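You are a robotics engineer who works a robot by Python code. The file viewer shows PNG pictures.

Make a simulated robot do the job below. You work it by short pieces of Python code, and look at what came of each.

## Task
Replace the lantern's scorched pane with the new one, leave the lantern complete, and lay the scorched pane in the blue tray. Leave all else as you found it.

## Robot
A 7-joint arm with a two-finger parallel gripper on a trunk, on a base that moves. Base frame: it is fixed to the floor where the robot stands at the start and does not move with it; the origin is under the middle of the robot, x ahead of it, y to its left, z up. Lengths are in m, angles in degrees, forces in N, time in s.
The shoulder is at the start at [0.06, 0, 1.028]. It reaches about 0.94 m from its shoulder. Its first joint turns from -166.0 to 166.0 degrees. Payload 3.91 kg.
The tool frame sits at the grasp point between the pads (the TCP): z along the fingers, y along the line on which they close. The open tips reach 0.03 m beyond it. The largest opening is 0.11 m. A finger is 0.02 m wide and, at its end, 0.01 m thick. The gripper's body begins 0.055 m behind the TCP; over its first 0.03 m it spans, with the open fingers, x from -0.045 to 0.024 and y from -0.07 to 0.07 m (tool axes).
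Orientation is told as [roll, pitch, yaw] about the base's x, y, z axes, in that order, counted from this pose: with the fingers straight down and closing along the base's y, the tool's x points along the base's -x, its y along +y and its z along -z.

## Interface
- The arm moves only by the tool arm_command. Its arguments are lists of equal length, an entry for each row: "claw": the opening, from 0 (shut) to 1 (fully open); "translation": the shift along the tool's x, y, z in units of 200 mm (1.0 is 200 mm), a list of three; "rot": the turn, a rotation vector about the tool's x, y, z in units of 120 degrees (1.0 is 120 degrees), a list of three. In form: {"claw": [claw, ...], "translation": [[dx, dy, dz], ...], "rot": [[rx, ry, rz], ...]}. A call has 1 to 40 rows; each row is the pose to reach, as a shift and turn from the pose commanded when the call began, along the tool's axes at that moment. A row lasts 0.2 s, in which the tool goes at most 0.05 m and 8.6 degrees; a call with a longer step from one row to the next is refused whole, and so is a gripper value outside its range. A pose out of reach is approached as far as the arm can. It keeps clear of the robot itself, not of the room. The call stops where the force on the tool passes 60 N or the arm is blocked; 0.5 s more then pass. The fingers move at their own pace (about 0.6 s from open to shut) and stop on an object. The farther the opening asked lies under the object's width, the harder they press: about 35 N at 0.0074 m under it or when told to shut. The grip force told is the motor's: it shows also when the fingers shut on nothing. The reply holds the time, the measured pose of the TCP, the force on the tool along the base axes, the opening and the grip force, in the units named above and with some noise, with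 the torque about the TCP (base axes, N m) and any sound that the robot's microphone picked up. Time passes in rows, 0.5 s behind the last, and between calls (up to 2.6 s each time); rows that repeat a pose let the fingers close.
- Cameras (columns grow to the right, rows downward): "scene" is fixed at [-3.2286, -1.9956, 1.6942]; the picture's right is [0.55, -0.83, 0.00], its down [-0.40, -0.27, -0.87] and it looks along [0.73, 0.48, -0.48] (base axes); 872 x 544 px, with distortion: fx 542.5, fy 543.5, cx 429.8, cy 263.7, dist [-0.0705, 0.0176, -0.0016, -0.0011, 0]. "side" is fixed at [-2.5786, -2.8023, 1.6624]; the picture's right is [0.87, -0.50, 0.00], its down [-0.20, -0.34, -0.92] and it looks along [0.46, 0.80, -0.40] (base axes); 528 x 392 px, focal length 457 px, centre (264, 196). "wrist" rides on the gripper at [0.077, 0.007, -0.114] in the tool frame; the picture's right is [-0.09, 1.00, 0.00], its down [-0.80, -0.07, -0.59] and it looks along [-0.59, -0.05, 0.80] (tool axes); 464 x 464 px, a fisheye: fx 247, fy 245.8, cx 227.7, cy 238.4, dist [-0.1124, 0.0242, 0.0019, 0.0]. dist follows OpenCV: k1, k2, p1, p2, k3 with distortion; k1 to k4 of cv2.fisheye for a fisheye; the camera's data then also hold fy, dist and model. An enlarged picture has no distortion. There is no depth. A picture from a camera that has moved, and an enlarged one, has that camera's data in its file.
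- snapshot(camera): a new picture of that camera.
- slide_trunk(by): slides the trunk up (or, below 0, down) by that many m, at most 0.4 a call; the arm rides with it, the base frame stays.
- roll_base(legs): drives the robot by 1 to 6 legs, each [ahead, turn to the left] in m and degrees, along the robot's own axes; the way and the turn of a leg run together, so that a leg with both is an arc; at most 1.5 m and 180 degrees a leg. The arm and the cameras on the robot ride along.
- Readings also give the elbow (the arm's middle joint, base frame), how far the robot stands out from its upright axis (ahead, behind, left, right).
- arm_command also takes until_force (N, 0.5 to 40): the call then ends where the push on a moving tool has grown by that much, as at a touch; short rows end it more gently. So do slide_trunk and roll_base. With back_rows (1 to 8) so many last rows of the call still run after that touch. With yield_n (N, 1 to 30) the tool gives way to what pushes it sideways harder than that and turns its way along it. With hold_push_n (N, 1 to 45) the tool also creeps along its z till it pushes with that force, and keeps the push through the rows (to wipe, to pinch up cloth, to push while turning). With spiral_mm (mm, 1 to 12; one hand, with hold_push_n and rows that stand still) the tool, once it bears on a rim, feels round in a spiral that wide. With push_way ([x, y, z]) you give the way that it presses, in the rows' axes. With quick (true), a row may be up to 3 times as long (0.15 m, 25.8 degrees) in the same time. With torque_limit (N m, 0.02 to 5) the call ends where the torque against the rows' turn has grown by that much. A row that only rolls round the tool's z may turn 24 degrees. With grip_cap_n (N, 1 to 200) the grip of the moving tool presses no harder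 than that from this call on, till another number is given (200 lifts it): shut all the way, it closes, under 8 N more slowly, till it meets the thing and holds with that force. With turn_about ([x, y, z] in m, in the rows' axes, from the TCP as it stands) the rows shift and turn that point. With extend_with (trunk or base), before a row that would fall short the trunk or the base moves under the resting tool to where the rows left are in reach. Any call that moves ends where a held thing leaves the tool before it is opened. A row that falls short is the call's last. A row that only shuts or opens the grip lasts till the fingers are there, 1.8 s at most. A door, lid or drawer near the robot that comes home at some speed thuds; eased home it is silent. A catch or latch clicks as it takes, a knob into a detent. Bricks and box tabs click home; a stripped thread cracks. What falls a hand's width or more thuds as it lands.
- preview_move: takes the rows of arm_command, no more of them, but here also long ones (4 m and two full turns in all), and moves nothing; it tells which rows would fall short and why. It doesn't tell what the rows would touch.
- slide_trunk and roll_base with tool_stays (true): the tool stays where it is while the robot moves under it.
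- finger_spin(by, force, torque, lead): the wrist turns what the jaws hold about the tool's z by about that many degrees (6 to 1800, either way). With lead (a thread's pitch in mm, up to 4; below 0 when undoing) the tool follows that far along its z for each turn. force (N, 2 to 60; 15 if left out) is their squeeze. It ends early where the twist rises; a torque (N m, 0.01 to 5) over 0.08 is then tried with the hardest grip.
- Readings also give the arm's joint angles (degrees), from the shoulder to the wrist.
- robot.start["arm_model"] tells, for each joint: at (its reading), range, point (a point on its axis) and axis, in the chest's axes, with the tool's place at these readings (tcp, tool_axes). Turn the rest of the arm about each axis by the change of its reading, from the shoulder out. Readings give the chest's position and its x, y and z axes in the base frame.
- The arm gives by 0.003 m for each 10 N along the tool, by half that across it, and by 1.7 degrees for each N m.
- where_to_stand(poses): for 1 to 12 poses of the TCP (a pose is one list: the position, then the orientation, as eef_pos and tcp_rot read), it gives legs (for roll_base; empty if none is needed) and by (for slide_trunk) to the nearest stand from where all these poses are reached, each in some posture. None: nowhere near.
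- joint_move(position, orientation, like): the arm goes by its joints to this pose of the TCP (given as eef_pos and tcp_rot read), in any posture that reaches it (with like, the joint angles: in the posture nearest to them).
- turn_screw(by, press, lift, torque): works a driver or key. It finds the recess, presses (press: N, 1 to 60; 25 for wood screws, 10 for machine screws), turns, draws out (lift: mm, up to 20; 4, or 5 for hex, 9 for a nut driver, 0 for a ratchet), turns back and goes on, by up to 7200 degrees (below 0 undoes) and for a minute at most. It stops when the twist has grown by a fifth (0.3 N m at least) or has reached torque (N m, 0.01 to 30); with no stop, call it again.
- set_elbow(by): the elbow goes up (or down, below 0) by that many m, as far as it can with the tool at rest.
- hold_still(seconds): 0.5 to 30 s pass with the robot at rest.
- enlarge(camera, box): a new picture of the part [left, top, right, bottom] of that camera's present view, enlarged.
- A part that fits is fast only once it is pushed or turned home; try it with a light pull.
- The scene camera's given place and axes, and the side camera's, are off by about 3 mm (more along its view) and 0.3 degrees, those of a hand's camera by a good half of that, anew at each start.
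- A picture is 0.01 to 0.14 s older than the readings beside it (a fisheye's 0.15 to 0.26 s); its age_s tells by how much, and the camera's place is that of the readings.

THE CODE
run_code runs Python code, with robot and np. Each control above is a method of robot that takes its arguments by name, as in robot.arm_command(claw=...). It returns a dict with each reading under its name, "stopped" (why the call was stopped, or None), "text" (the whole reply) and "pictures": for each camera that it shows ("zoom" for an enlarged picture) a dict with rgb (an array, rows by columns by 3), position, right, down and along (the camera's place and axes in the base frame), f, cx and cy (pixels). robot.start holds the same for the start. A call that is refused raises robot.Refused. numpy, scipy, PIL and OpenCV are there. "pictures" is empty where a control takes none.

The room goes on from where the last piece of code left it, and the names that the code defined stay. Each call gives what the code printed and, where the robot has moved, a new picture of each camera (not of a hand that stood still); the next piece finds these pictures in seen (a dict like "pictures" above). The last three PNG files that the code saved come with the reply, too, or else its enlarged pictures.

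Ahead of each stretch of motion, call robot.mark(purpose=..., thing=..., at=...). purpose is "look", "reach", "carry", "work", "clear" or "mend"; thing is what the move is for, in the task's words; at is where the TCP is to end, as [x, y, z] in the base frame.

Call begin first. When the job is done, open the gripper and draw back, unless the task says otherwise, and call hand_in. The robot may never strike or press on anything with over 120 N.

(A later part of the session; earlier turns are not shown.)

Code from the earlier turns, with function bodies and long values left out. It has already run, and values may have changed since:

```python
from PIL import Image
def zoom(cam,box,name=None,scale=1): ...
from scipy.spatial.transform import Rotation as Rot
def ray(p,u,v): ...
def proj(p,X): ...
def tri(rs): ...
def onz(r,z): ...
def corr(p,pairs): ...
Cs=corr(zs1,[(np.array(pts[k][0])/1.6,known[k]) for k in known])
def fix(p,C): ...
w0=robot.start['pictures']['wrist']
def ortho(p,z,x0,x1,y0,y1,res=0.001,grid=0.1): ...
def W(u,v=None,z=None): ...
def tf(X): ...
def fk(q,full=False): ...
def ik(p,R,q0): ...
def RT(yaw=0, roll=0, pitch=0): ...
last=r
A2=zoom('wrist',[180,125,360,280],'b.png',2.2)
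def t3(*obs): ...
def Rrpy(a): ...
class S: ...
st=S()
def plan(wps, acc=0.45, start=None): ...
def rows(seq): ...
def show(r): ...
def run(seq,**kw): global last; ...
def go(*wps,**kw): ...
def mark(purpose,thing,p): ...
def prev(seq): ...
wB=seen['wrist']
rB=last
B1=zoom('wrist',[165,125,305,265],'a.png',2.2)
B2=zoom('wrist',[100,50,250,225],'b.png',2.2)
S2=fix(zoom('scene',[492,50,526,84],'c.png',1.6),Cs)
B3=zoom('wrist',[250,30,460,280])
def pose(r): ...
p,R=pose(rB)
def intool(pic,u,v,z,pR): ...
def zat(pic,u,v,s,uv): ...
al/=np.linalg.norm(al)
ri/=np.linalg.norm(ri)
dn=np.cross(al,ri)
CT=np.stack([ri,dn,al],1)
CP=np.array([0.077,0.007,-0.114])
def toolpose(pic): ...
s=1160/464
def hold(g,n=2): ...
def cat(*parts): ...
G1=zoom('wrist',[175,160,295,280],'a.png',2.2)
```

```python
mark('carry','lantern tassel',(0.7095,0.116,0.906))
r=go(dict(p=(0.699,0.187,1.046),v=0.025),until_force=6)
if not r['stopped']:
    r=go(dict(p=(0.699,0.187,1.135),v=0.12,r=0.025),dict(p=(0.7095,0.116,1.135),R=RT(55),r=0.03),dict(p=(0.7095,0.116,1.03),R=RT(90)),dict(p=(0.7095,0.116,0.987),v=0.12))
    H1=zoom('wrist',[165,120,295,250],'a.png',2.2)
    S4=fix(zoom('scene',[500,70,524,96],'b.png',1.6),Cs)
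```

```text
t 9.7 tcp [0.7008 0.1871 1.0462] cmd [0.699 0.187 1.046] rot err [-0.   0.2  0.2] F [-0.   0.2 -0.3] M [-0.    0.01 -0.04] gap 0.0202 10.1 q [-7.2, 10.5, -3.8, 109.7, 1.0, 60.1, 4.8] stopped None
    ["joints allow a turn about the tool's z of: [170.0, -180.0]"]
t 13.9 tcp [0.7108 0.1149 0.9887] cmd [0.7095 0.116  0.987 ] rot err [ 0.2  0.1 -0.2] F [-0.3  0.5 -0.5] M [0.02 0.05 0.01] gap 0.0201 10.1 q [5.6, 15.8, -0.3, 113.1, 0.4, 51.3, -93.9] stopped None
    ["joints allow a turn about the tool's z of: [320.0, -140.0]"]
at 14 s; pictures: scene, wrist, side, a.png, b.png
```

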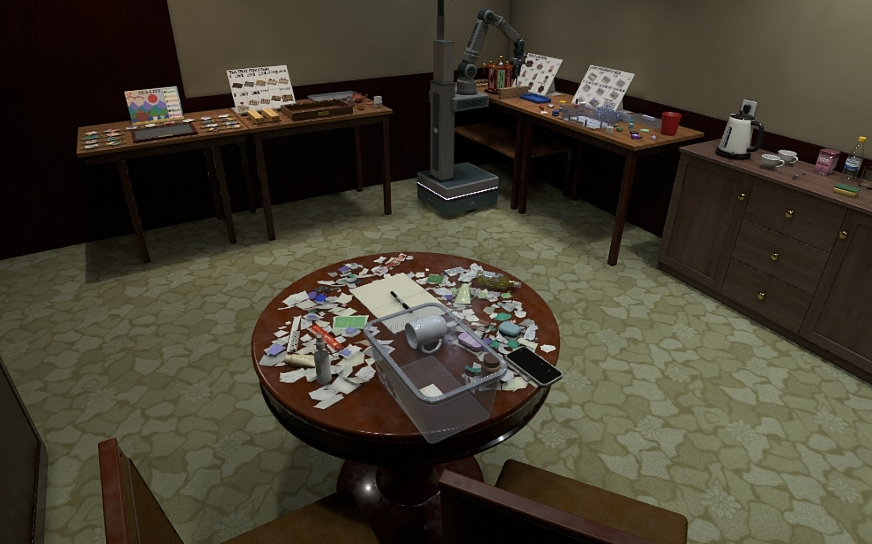

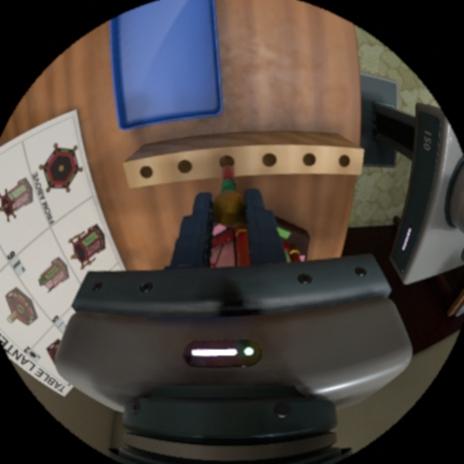

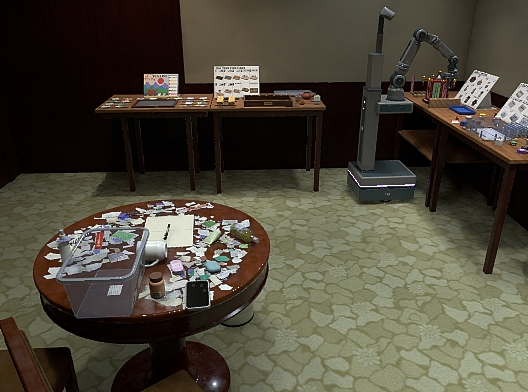

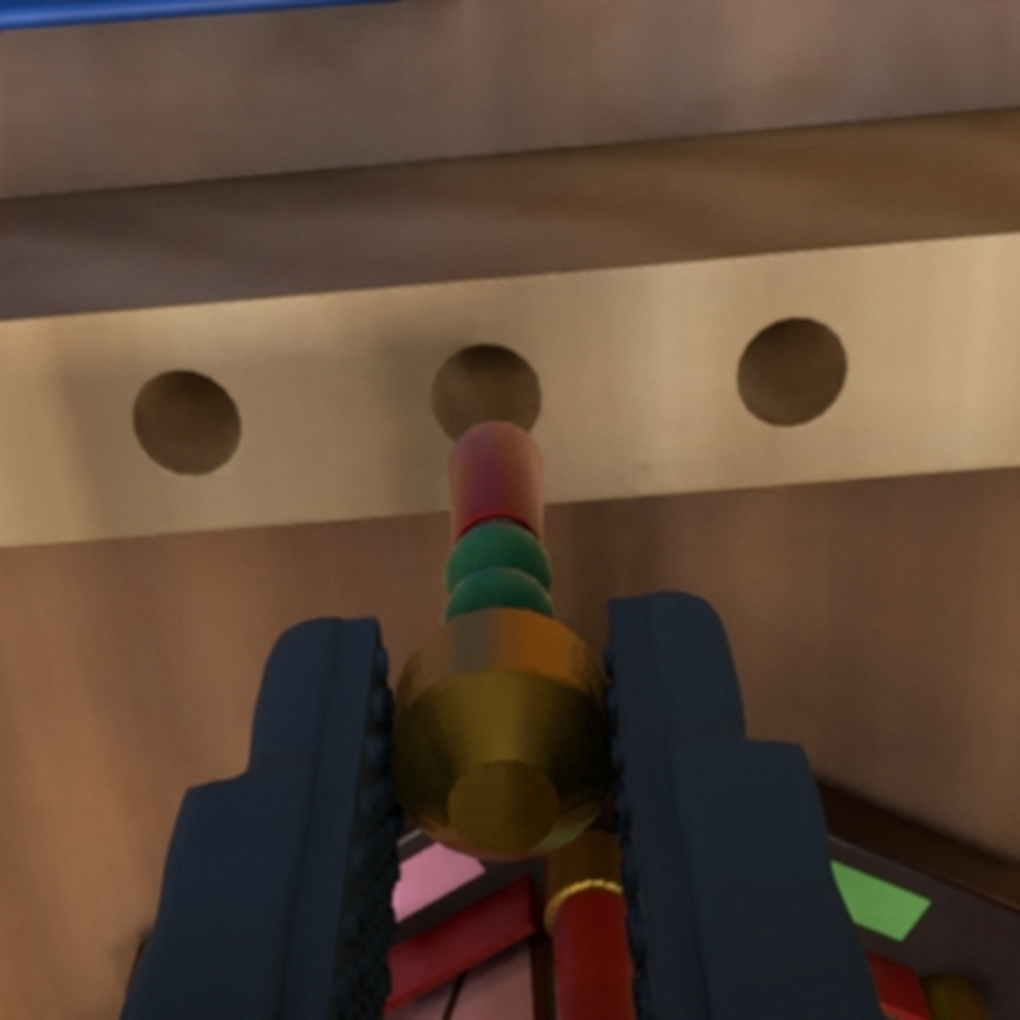

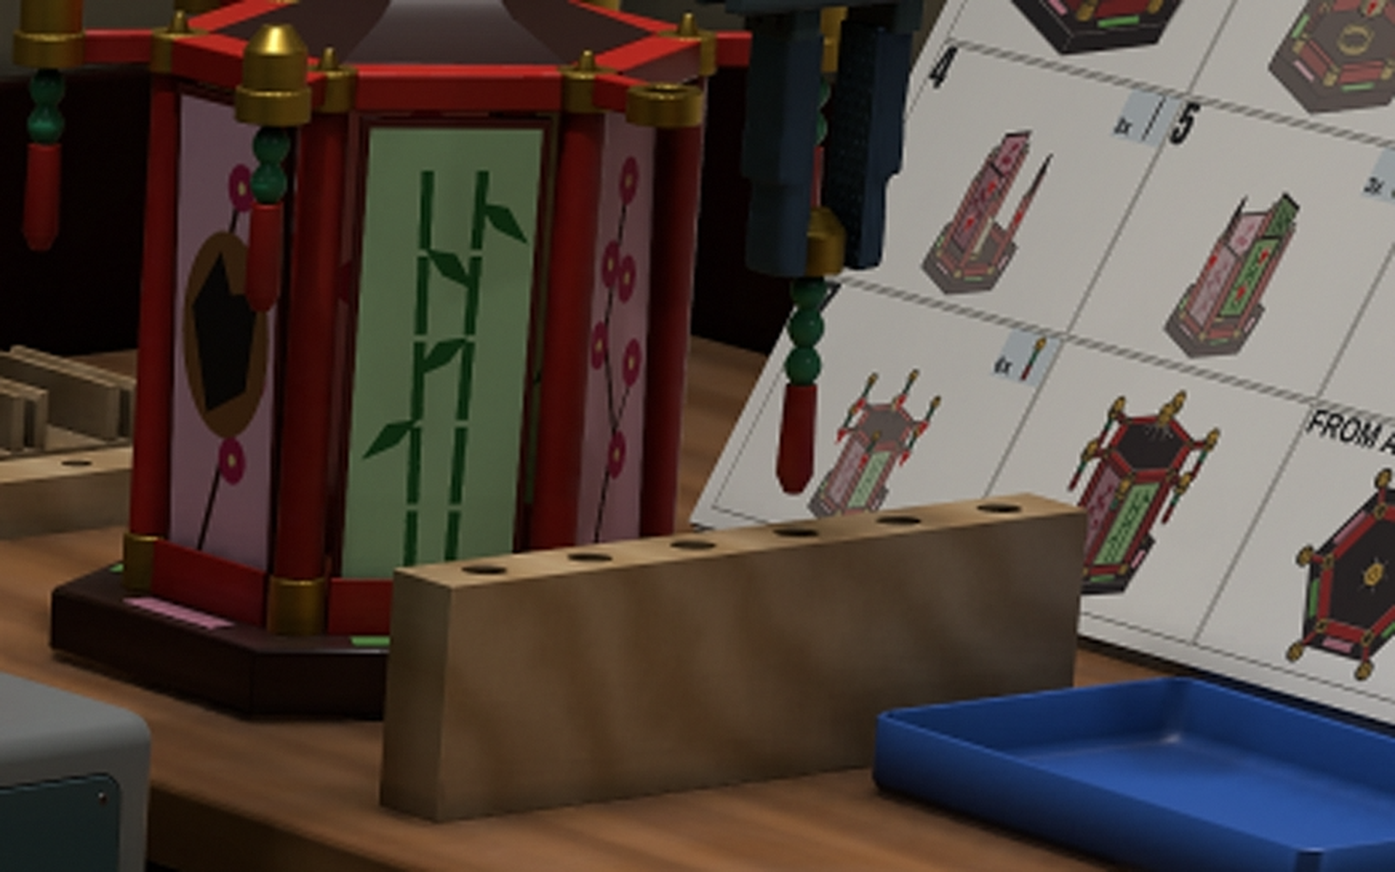

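```python
print('tool',tf(toolpose(H1)[0]),np.degrees(tf(Rot.from_matrix(toolpose(H1)[1]@RT(90).T).as_rotvec())))
print('holes',[tf(onz(ray(H1,a/2.2,b/2.2),0.8745)) for a,b in[(187,422),(486,398),(792,371)]])
print('scene hole',tf(onz(ray(S4,797/1.6,532/1.6),0.8745)),zat(S4,797,532,1.6,(0.7114,0.1164)),'tip',zat(S4,793,492,1.6,(0.7114,0.1164)),'shoulder',zat(S4,794,474,1.6,(0.7114,0.1164)))
for z in(0.891,0.894): print('shoulder',tf(onz(ray(H1,496/2.2,468/2.2),z)))
print('cap top',intool(H1,503/2.2,806/2.2,0.0125,toolpose(H1)),intool(G1,460/2.2,523/2.2,0.0125,toolpose(G1)))
print('shoulder',intool(H1,496/2.2,468/2.2,0.094,toolpose(H1)),intool(G1,449/2.2,130/2.2,0.094,toolpose(G1)))
print(tf(toolpose(G1)[0]))
```

```text
tool [0.7109 0.1146 0.9875] [ 0.1047  0.0559 -0.2086]
holes [array([0.7525, 0.1133, 0.8745]), array([0.7112, 0.1138, 0.8745]), array([0.6696, 0.114 , 0.8745])]
scene hole [0.7131 0.117  0.8745] [0.7121 0.1158 0.8748] tip [0.7103 0.1173 0.8874] shoulder [0.7102 0.1173 0.8931]
shoulder [0.7102 0.1175 0.891 ]
shoulder [0.7101 0.1163 0.894 ]
cap top [-0.0019  0.0011  0.0125] [-0.002   0.0012  0.0125]
shoulder [-0.0017  0.0007  0.094 ] [-0.002   0.0005  0.094 ]
[0.6986 0.1869 1.0344]
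at 14 s; pictures: none, as the robot has not moved
```

```python
wH=seen['wrist']
r=go(dict(p=(0.7106,0.1135,0.980),v=0.025,r=0.004),dict(p=(0.7106,0.1135,0.9062),v=0.025),until_force=4)
H2=zoom('wrist',[165,120,295,250],'a.png',2.2)
S5=fix(zoom('scene',[500,70,524,96],'b.png',1.6),Cs)
```

```text
t 17.7 tcp [0.7119 0.1141 0.906 ] cmd [0.7106 0.1135 0.9062] rot err [ 0.2  0.1 -0.3] F [-0.  -0.1 -0.8] M [-0.01  0.    0.02] gap 0.0201 9.7 q [6.1, 23.8, 0.1, 117.3, 0.3, 39.0, -94.0] stopped None
    ["joints allow a turn about the tool's z of: [320.0, -130.0]"]
at 18 s; pictures: scene, wrist, side, a.png, b.png
```

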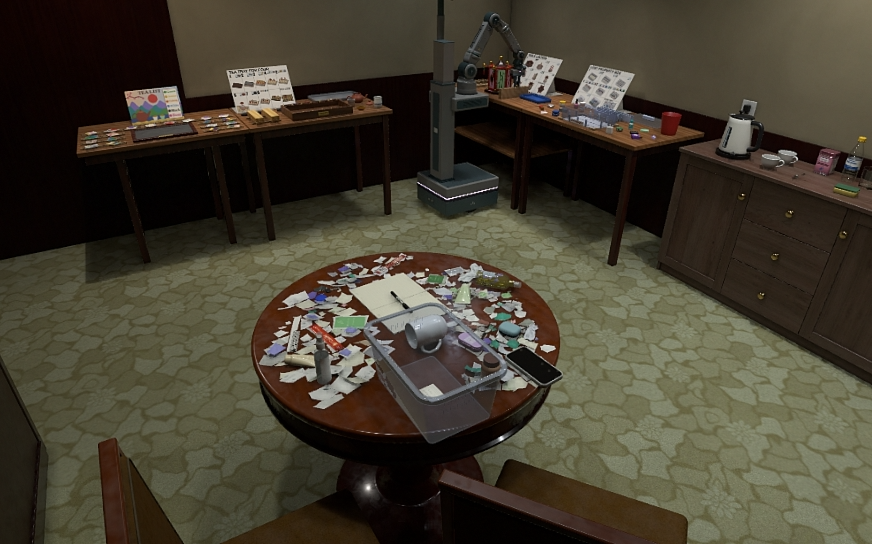

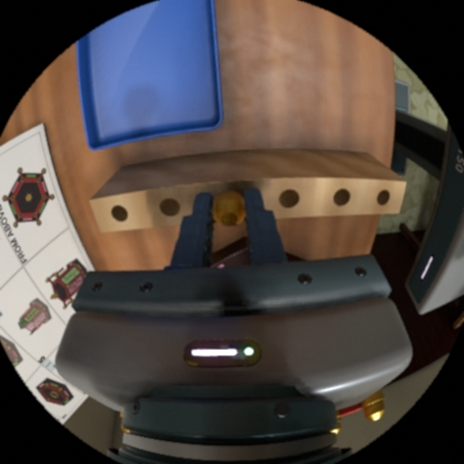

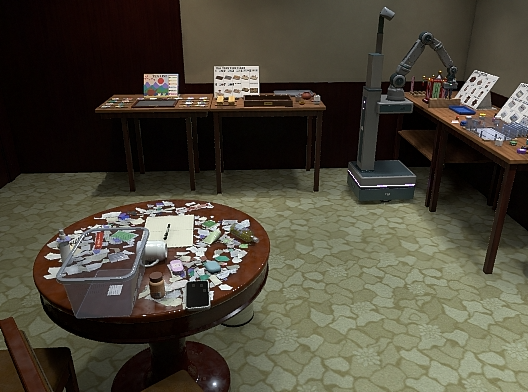

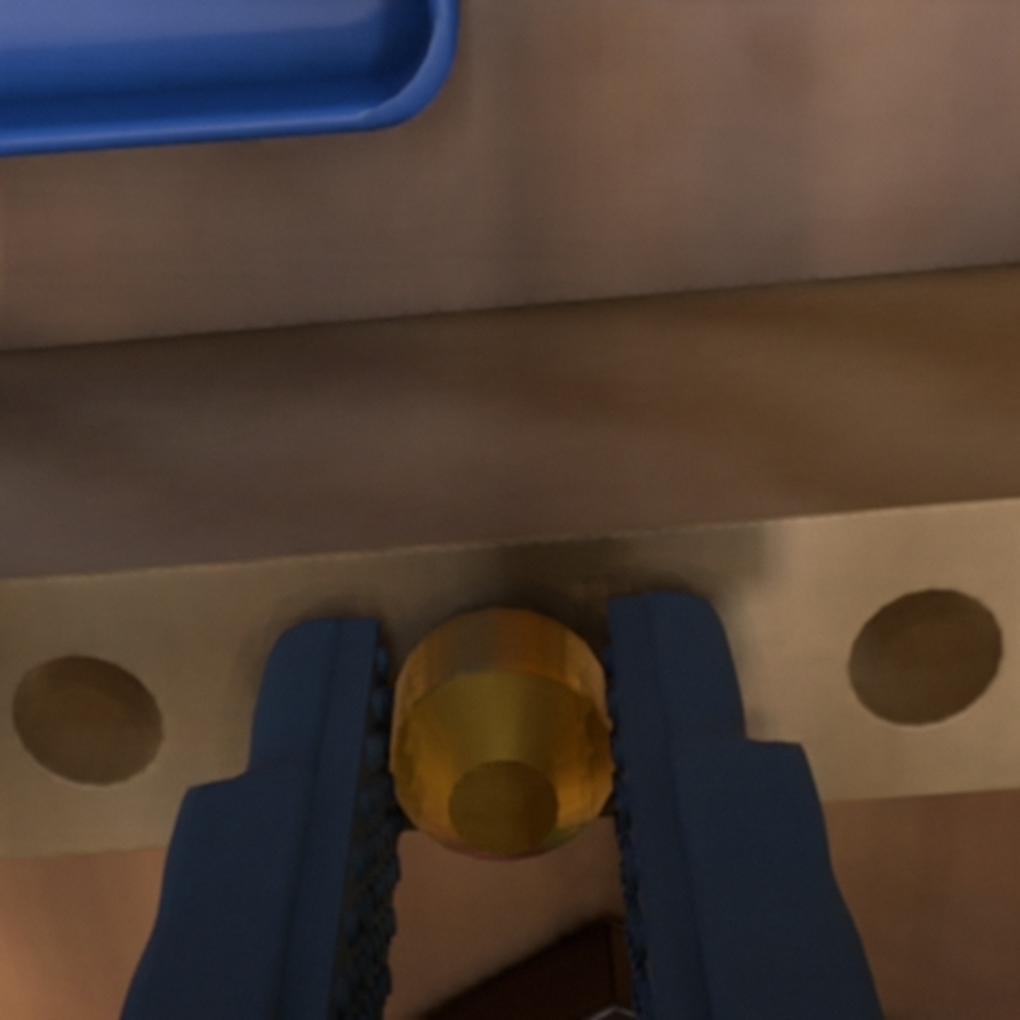

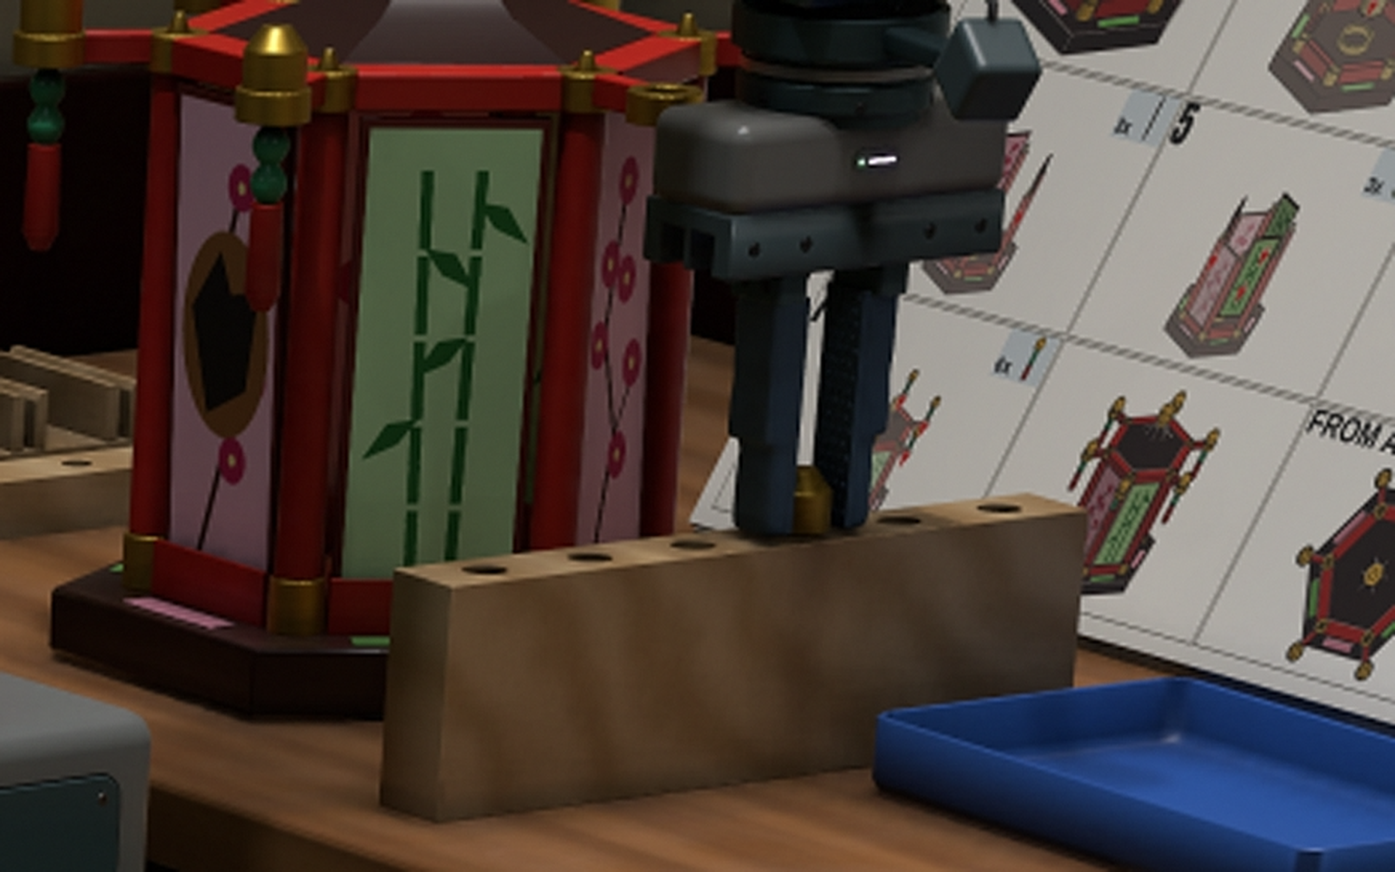

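```python
wH2=seen['wrist']; tp=toolpose(H2); print(tf(tp[0]))
print([intool(H2,a/2.2,b/2.2,0.0317,tp) for a,b in[(88,720),(925,657)]])
def wzoom(pic_box,name=None,s=2.2): return zoom('wrist',pic_box,name,s)
Hh=wzoom([90,170,400,240])
RACK={4:np.array([0.7106,0.1135])}; ZR=0.9062; ZG=1.0338
TAS={'FR':np.array([0.699,0.187])}
mark('clear','lantern tassel',(0.7106,0.1135,0.95))
r=run(hold(0.031,1))
mark('reach','lantern tassel',(0.809,0.249,ZG))
r=go(dict(p=(0.7106,0.1135,1.085),r=0.05),dict(p=(0.809,0.249,1.095),g=0.042,r=0.03),dict(p=(0.809,0.249,1.066),v=0.12))
def look(name='a.png'): return wzoom([165,120,295,250],name)
K1=look(); wK1=robot.snapshot(camera='wrist')['pictures']['wrist']
```

```text
[0.7119 0.1146 0.9073]
[array([-0.0002, -0.04  ,  0.0317]), array([-0.0006,  0.0423,  0.0317])]
t 18.3 tcp [0.712  0.1142 0.906 ] cmd [0.7106 0.1135 0.9062] rot err [0.2 0.1 0. ] F [0.5 0.7 1.6] M [-0.04 -0.02  0.01] gap 0.031 0.1 q [6.2, 23.8, 0.1, 117.3, 0.2, 39.0, -94.2] stopped None
    ['mean force: [0.11, -0.17, -0.06]', "joints allow a turn about the tool's z of: [320.0, -130.0]"]
t 21.1 tcp [0.8102 0.2485 1.0683] cmd [0.809 0.249 1.066] rot err [0.  0.1 0. ] F [ 0.1 -0.4 -0.2] M [-0.01 -0.03  0.  ] gap 0.0419 0.0 q [-6.8, 26.3, 3.3, 82.8, -1.5, 71.1, -77.8] stopped None
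    ["joints allow a turn about the tool's z of: [290.0, -130.0]"]
at 21 s; pictures: scene, wrist, side, a.png
```

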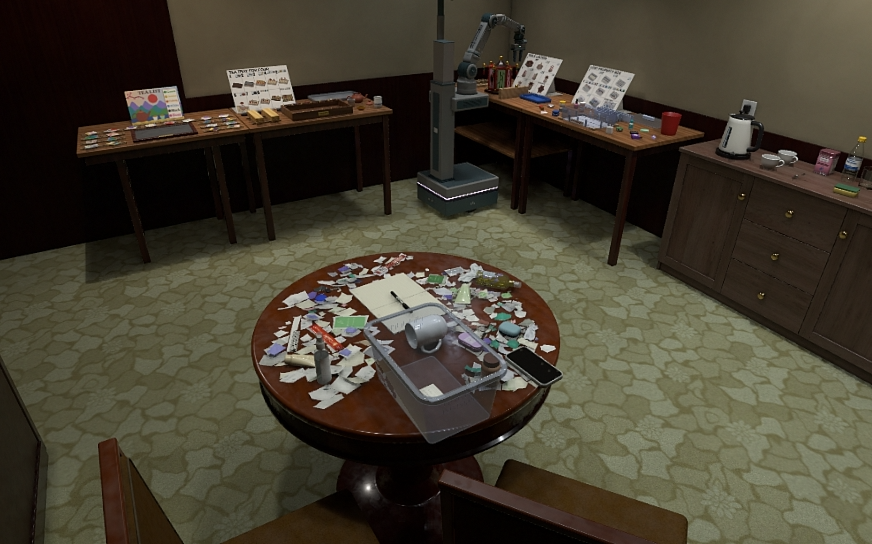

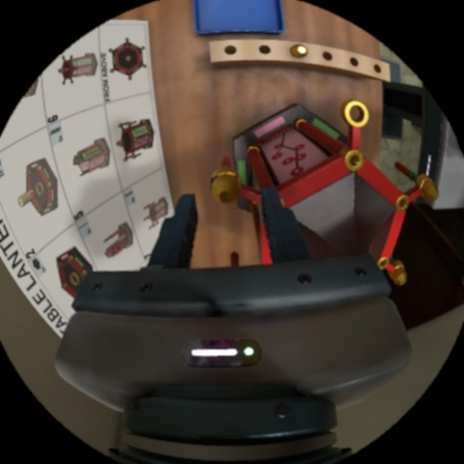

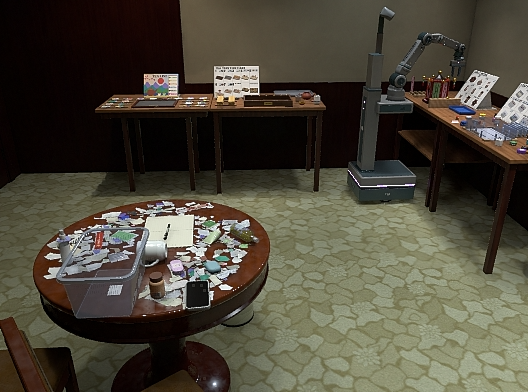

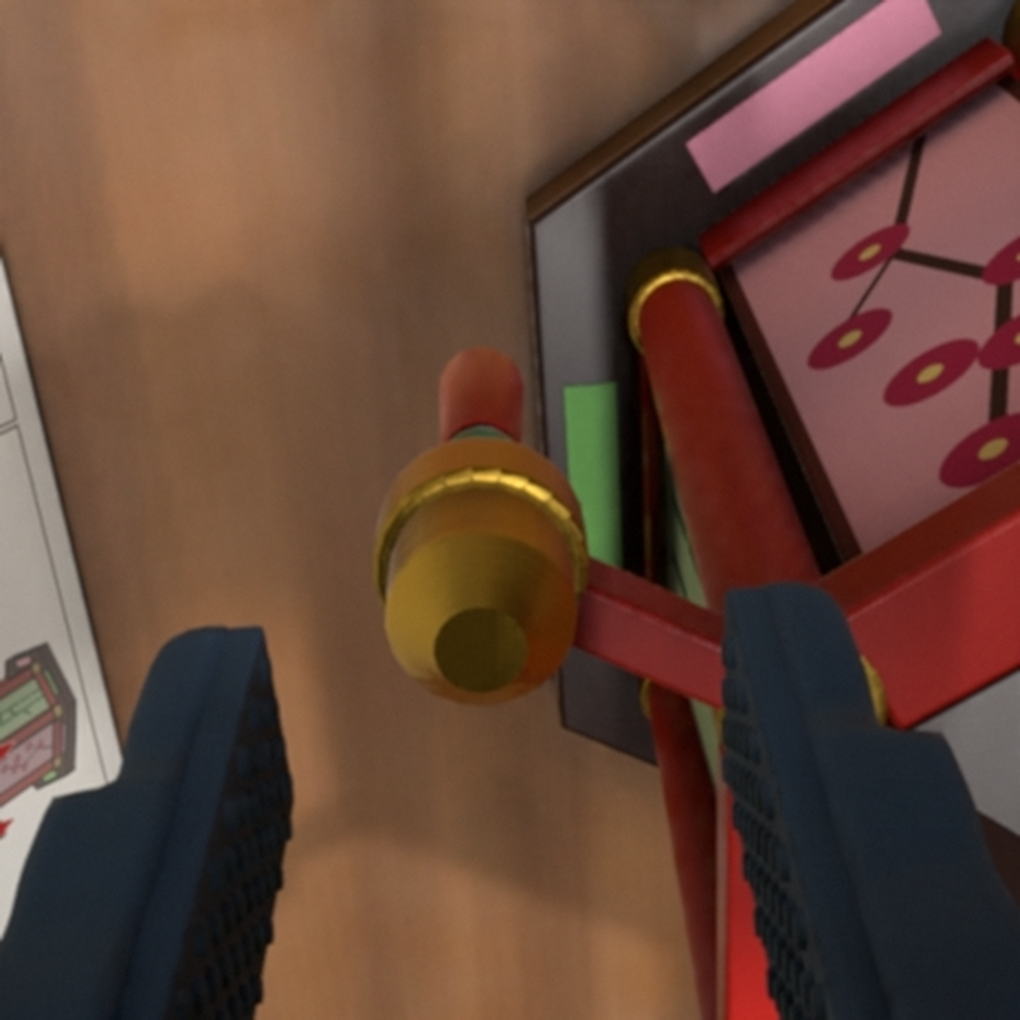

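```python
FC=np.array([-0.0015,0.0011])   # the middle between the fingertips, as the wrist camera sees it
def est(pic):
    p1,R1=toolpose(pic); p2,R2=pose(last); return (p1+p2)/2,R1
def off(pic,u,v,z,ref=FC,s=2.2):
    # shift (table axes) that puts the tool point ref over the seen point at height z
    p,R=toolpose(pic); ze=est(pic)[0][2]
    q=intool(pic,u/s,v/s,ze-z,(p,R)); d=R@np.r_[q[:2]-ref,0]
    print('in tool',q,'z cam/read/cmd',p[2].round(4),last['eef_pos'][2],st.p[2].round(4),'shift',tf(d)[:2],'-> cmd',(tf(st.p)+tf(d))[:2])
    return (tf(st.p)+tf(d))[:2]
c=off(K1,480,650,1.0220); off(K1,481,390,0.9405)
print(intool(G1,460/2.2,523/2.2,1.0345-1.022,toolpose(G1)))
```

```text
in tool [-0.003  -0.0012  0.0456] z cam/read/cmd 1.0668 1.0683 1.066 shift [0.0023 0.0015] -> cmd [0.8113 0.2505]
in tool [-0.0025 -0.0015  0.1271] z cam/read/cmd 1.0668 1.0683 1.066 shift [0.0026 0.001 ] -> cmd [0.8116 0.25  ]
[-0.002   0.0012  0.0125]
at 21 s; pictures: none, as the robot has not moved
```

```python
def grip_tassel(c,z=1.0333,R=None):
    return run(cat([dict(p=(c[0],c[1],z+0.022),v=0.1,r=0.008),dict(p=(c[0],c[1],z),g=0.033,v=0.1)],('g',0.0170,2)))
def holepos(k): return np.array([0.7106+(k-4)*0.0417,0.1133-(k-4)*0.0003])
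c=np.array([0.8113,0.2503]); TAS['R']=c
r=grip_tassel(c)
assert 0.019<r['finger_gap']<0.0215
h=holepos(6); mark('carry','lantern tassel',(*h,ZR))
r=go(dict(p=(*c,1.138),v=0.13,r=0.028),dict(p=(*h,1.125),r=0.06),dict(p=(*h,0.985)))
K2=look()
```

```text
t 22.8 tcp [0.812  0.2505 1.0343] cmd [0.8113 0.2503 1.0333] rot err [-0.1  0.1 -0. ] F [ 0.2 -0.1  1.4] M [-0.01  0.02 -0.02] gap 0.0197 13.5 q [-6.8, 28.0, 3.4, 85.8, -1.7, 66.5, -77.5] stopped None
    ['mean force: [0.07, -0.16, 0.66]', "joints allow a turn about the tool's z of: [290.0, -130.0]"]
t 25.9 tcp [0.7935 0.1129 0.9863] cmd [0.794  0.1127 0.985 ] rot err [-0.1  0.1 -0. ] F [ 0.  -0.2  0.3] M [0.01 0.03 0.04] gap 0.0197 13.6 q [6.5, 26.9, 1.4, 96.0, -0.8, 57.3, -92.7] stopped None
    ["joints allow a turn about the tool's z of: [310.0, -130.0]"]
at 26 s; pictures: scene, wrist, side, a.png
```

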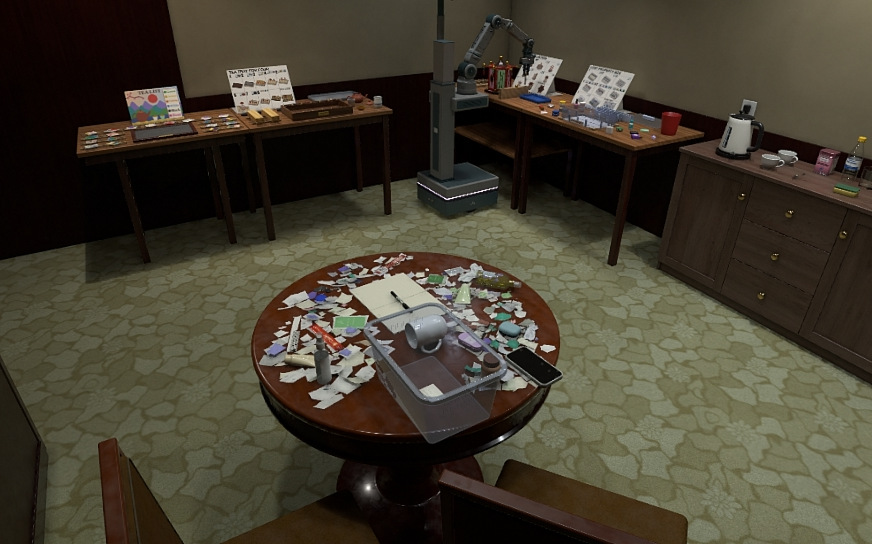

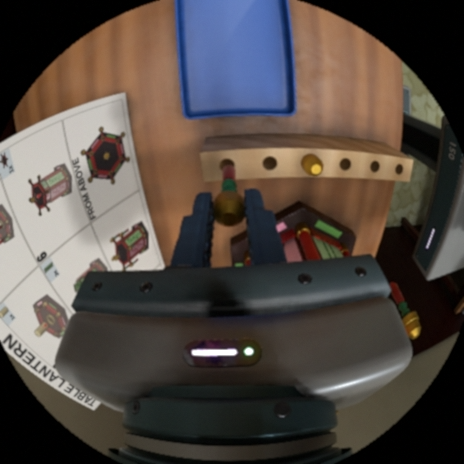

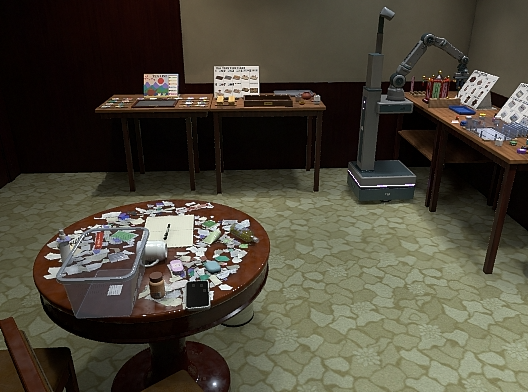

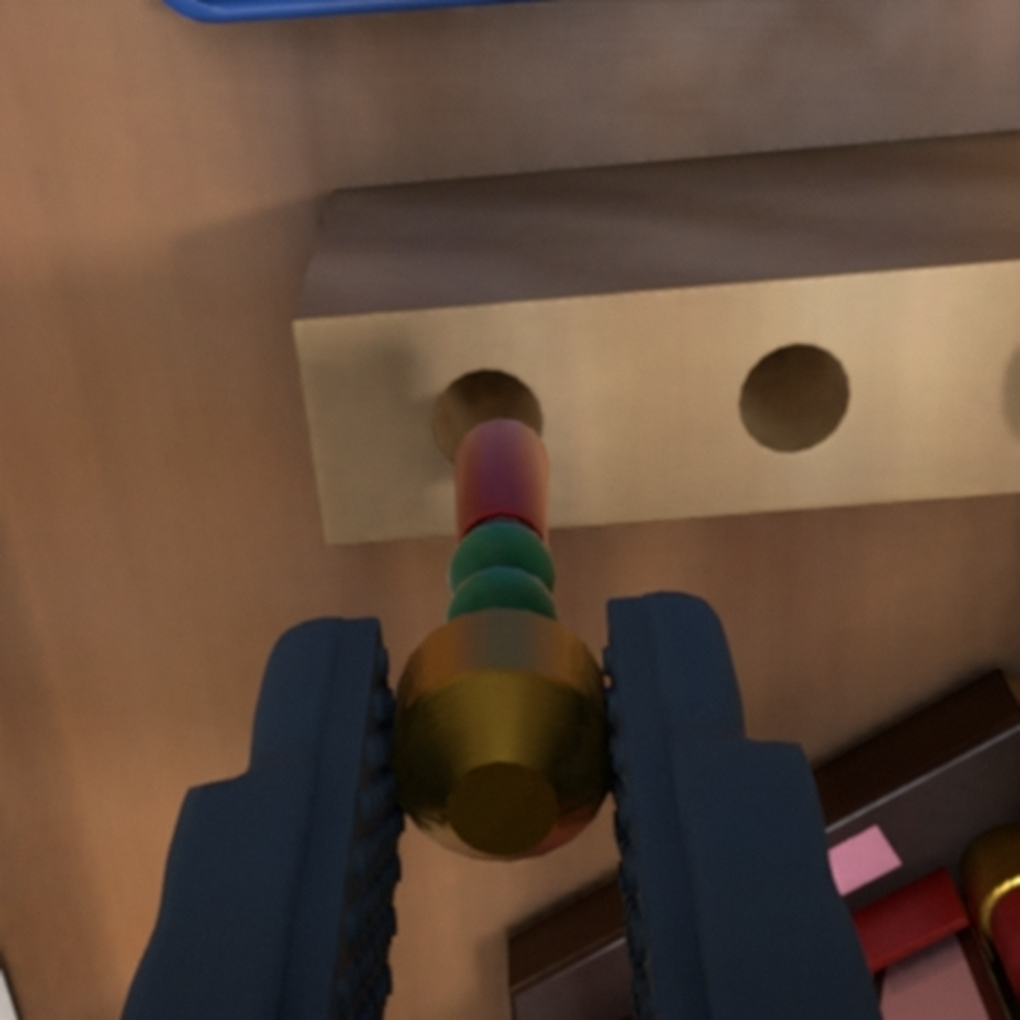

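```python
def align(pic,sh,hole,z):
    ref=intool(pic,sh[0]/2.2,sh[1]/2.2,0.094,toolpose(pic))[:2]; print('shoulder',ref)
    return off(pic,hole[0],hole[1],z,ref)
def insert(h,z,z0):
    return run(cat([dict(p=(*h,z0-0.006),v=0.05,r=0.004),dict(p=(*h,z0-0.022),v=0.04,r=0),dict(p=(*h,z),v=0.09)],('g',st.g,1)))
def to_tassel(c,mid=None,top=1.095):
    mark('clear','lantern tassel',tf(st.p)+[0,0,0.04])
    run(hold(0.031,1))
    mark('reach','lantern tassel',(*c,ZG)); p=tf(st.p)
    w=[dict(p=(p[0],p[1],top-0.01),r=0.05)]+([dict(p=mid,r=0.06)] if mid is not None else [])+[dict(p=(*c,top),g=0.042,r=0.03),dict(p=(*c,1.066),v=0.12)]
    return go(*w)
h=align(K2,(502,466),(488,423),0.8745)
assert np.linalg.norm(h-holepos(6))<0.003
r=insert(h,0.9060,0.985); RACK[6]=h
assert not r['stopped'] and np.linalg.norm(r['contact_force'])<3.5
r=to_tassel((0.811,0.3765))
K3=look()
```

```text
shoulder [-0.0015  0.0015]
in tool [-0.0019 -0.0004  0.1113] z cam/read/cmd 0.9854 0.9863 0.985 shift [0.0019 0.0003] -> cmd [0.7959 0.113 ]
t 27.7 tcp [0.7967 0.1131 0.9059] cmd [0.7959 0.113  0.906 ] rot err [-0.1  0.1 -0. ] F [-0.1 -0.2  0.1] M [-0.01  0.   -0.01] gap 0.0197 13.8 q [5.3, 33.5, -0.1, 99.7, 0.0, 47.0, -93.2] stopped None
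    ["joints allow a turn about the tool's z of: [310.0, -130.0]"]
t 28.3 tcp [0.7971 0.113  0.9056] cmd [0.7959 0.113  0.906 ] rot err [-0.1  0.1 -0. ] F [-0.1 -0.7  0.2] M [-0.    0.01  0.01] gap 0.0307 0.0 q [5.3, 33.6, -0.1, 99.6, 0.0, 47.0, -93.2] stopped None
    ['mean force: [0.11, 0.17, 0.0]', "joints allow a turn about the tool's z of: [310.0, -130.0]"]
t 31.5 tcp [0.8101 0.376  1.0679] cmd [0.811  0.3765 1.066 ] rot err [-0.1  0.   0. ] F [ 0.5 -0.1 -0.3] M [-0.01 -0.    0.03] gap 0.042 0.0 q [-18.3, 32.7, 5.1, 72.6, -3.0, 74.9, -64.4] stopped None
    ["joints allow a turn about the tool's z of: [260.0, -120.0]"]
at 31 s; pictures: scene, wrist, side, a.png
```

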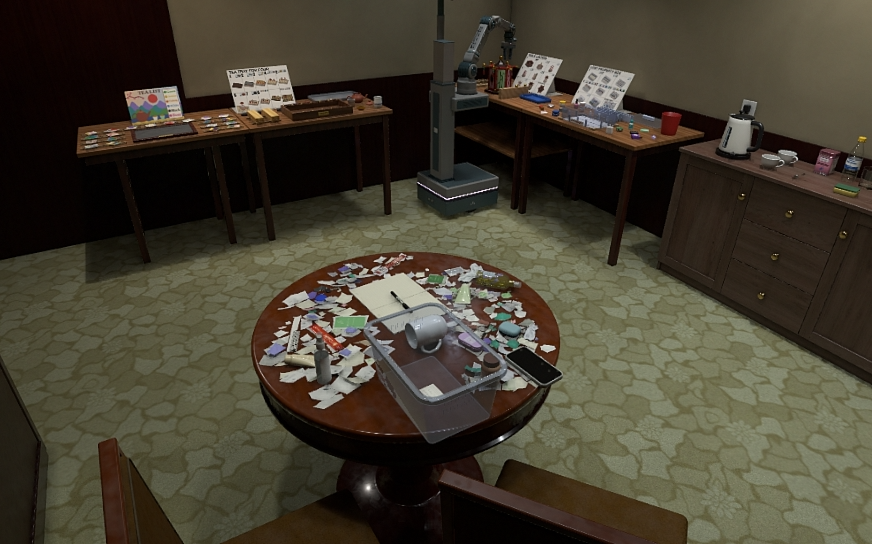

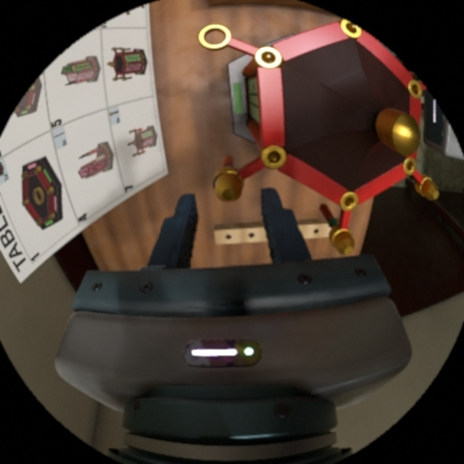

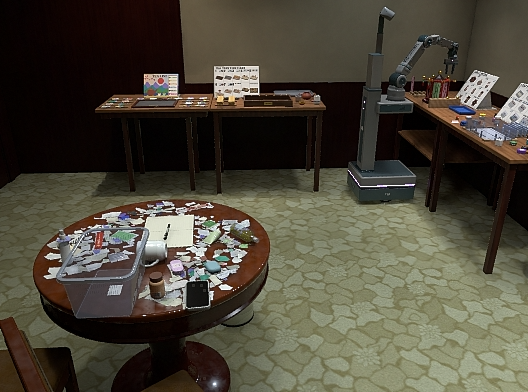

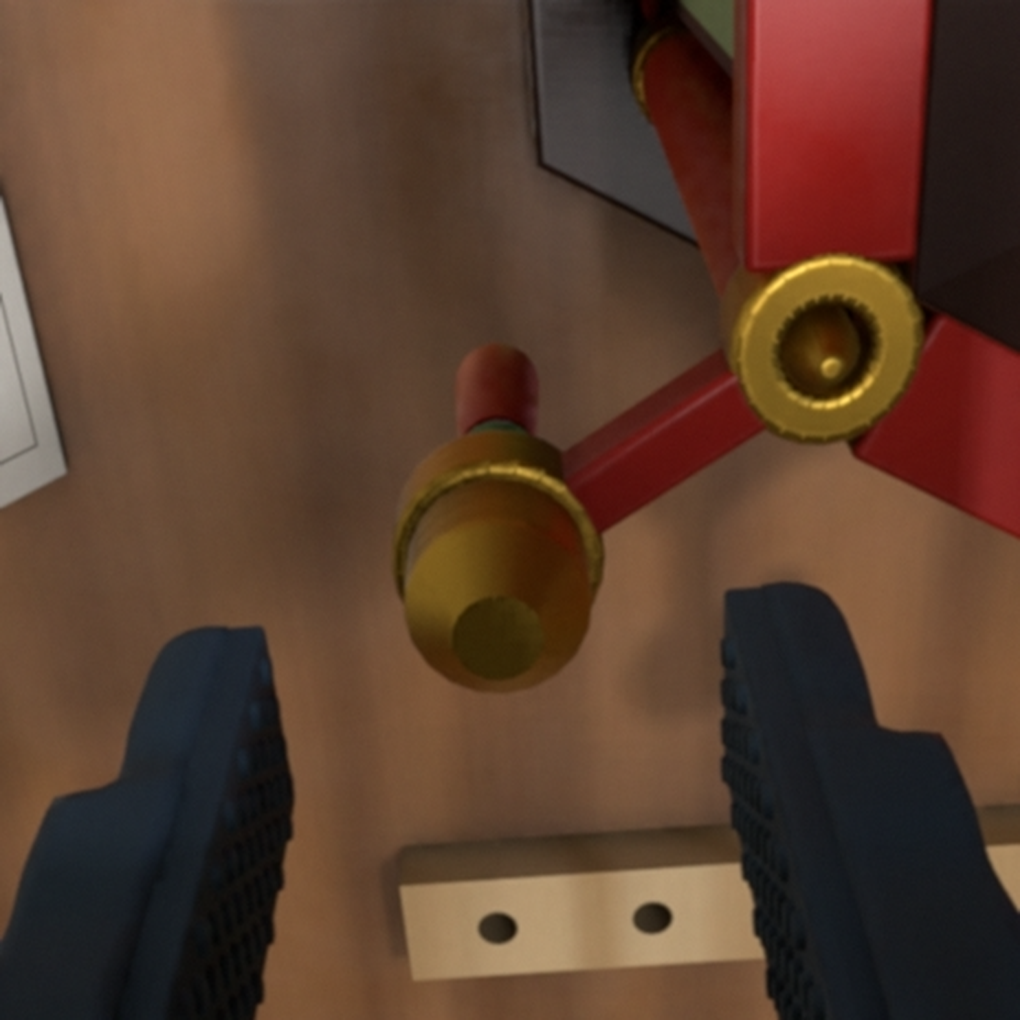

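```python
K3b=wzoom([190,10,464,280])
c=off(K3,497,638,1.0220); TAS['BR']=c
r=grip_tassel(c)
assert 0.019<r['finger_gap']<0.0215
h=np.array([0.7536,0.1132]); mark('carry','lantern tassel',(*h,ZR))
r=go(dict(p=(*c,1.138),v=0.13,r=0.028),dict(p=(*h,1.13),r=0.06),dict(p=(*h,0.985)))
K4=look()
```

```text
in tool [-0.0019  0.0007  0.0458] z cam/read/cmd 1.0677 1.0679 1.066 shift [0.0004 0.0004] -> cmd [0.8114 0.3769]
t 33.1 tcp [0.8108 0.3768 1.0339] cmd [0.8114 0.3769 1.0333] rot err [-0.1  0.   0. ] F [0.4 0.2 1.1] M [-0.    0.01  0.  ] gap 0.02 13.3 q [-18.3, 33.9, 5.2, 76.1, -3.2, 70.2, -64.2] stopped None
    ['mean force: [0.02, 0.07, 0.81]', "joints allow a turn about the tool's z of: [270.0, -140.0]"]
t 36.9 tcp [0.754  0.1137 0.9832] cmd [0.7536 0.1132 0.985 ] rot err [-0.2  0.   0. ] F [-0.   0.7  1. ] M [ 0.01 -0.    0.02] gap 0.02 13.4 q [4.7, 21.7, -1.2, 104.7, 0.3, 53.6, -93.8] stopped None
    ["joints allow a turn about the tool's z of: [320.0, -130.0]"]
at 37 s; pictures: scene, wrist, side, a.png
```

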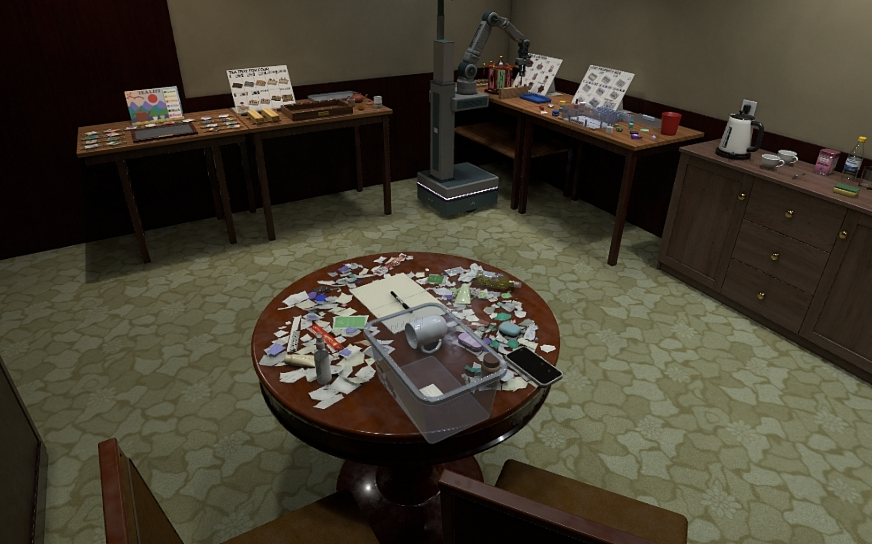

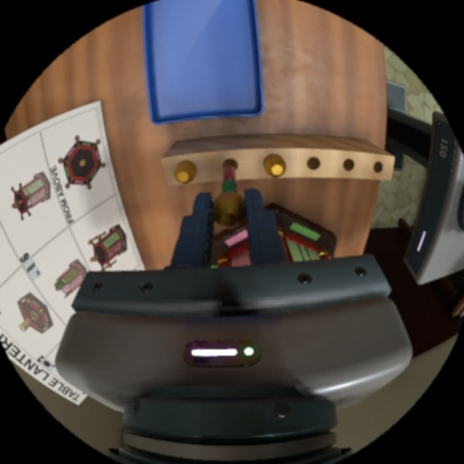

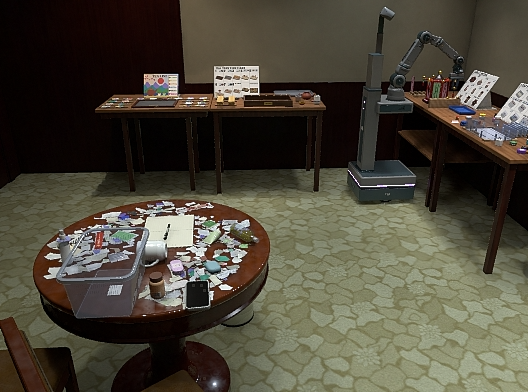

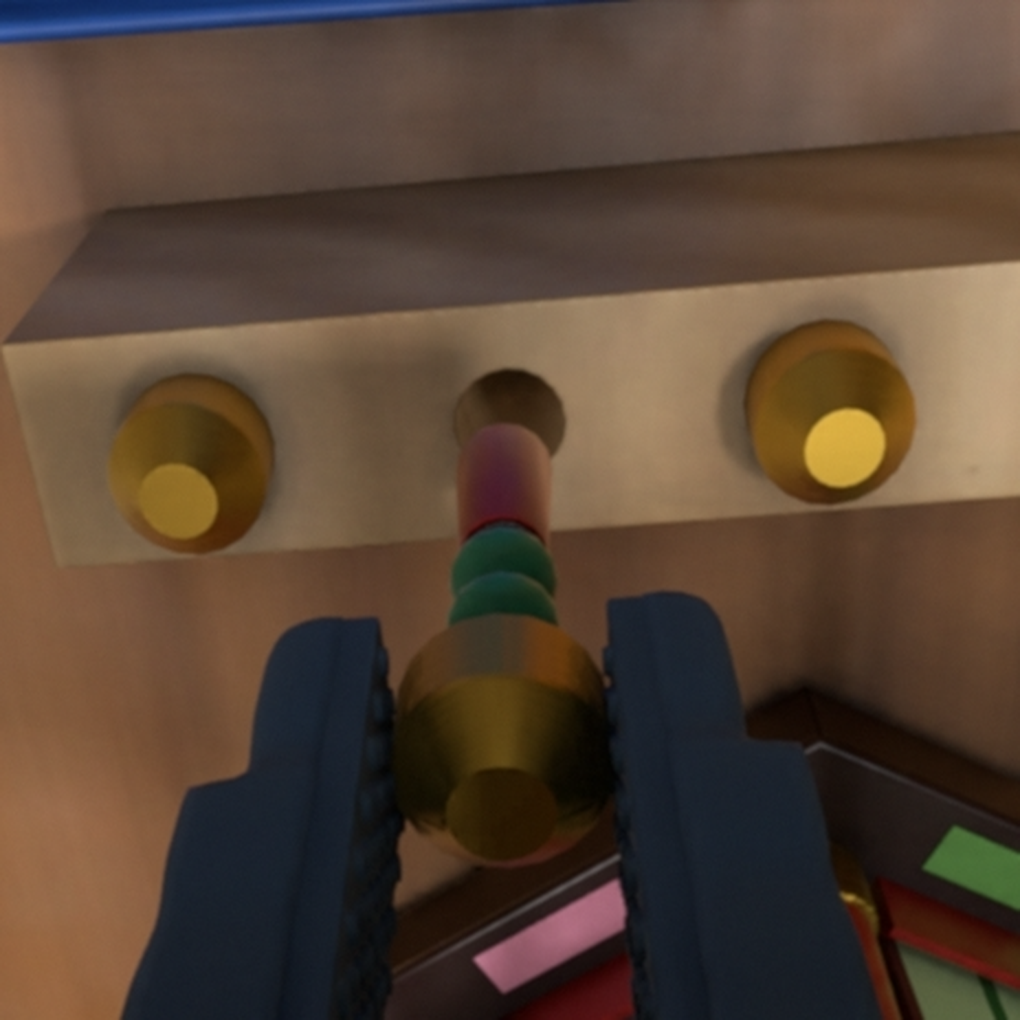

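```python
h=align(K4,(505,470),(510,422),0.8745)
assert np.linalg.norm(h-holepos(5))<0.003
r=insert(h,0.9062,0.985); RACK[5]=h
assert not r['stopped'] and np.linalg.norm(r['contact_force'])<3.5
r=to_tassel((0.591,0.2505))
K5=look()
```

```text
shoulder [-0.0021  0.0018]
in tool [-0.0012  0.0027  0.1092] z cam/read/cmd 0.9842 0.9832 0.985 shift [-0.0009 -0.0008] -> cmd [0.7527 0.1124]
t 38.7 tcp [0.7534 0.113  0.9061] cmd [0.7527 0.1124 0.9062] rot err [-0.1  0.   0. ] F [ 0.3  0.8 -0.7] M [-0.    0.03 -0.02] gap 0.02 13.4 q [5.3, 28.5, -0.6, 109.0, 0.2, 42.5, -93.8] stopped None
    ["joints allow a turn about the tool's z of: [320.0, -130.0]"]
t 39.2 tcp [0.7532 0.1131 0.906 ] cmd [0.7527 0.1124 0.9062] rot err [-0.1  0.   0. ] F [ 0.1 -0.2 -0.6] M [-0.01  0.    0.01] gap 0.0309 0.0 q [5.3, 28.5, -0.6, 109.0, 0.2, 42.5, -93.8] stopped None
    ['mean force: [0.26, 0.3, -0.04]', "joints allow a turn about the tool's z of: [320.0, -130.0]"]
t 42.3 tcp [0.5911 0.2497 1.0667] cmd [0.591  0.2505 1.066 ] rot err [ 0.2  0.2 -0.1] F [0.4 0.2 0.4] M [-0.05  0.03 -0.01] gap 0.0417 0.1 q [-5.9, -4.3, 9.9, 123.5, 1.0, 60.8, -72.4] stopped None
    ["joints allow a turn about the tool's z of: [240.0, -100.0]"]
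at 42 s; pictures: scene, wrist, side, a.png
```

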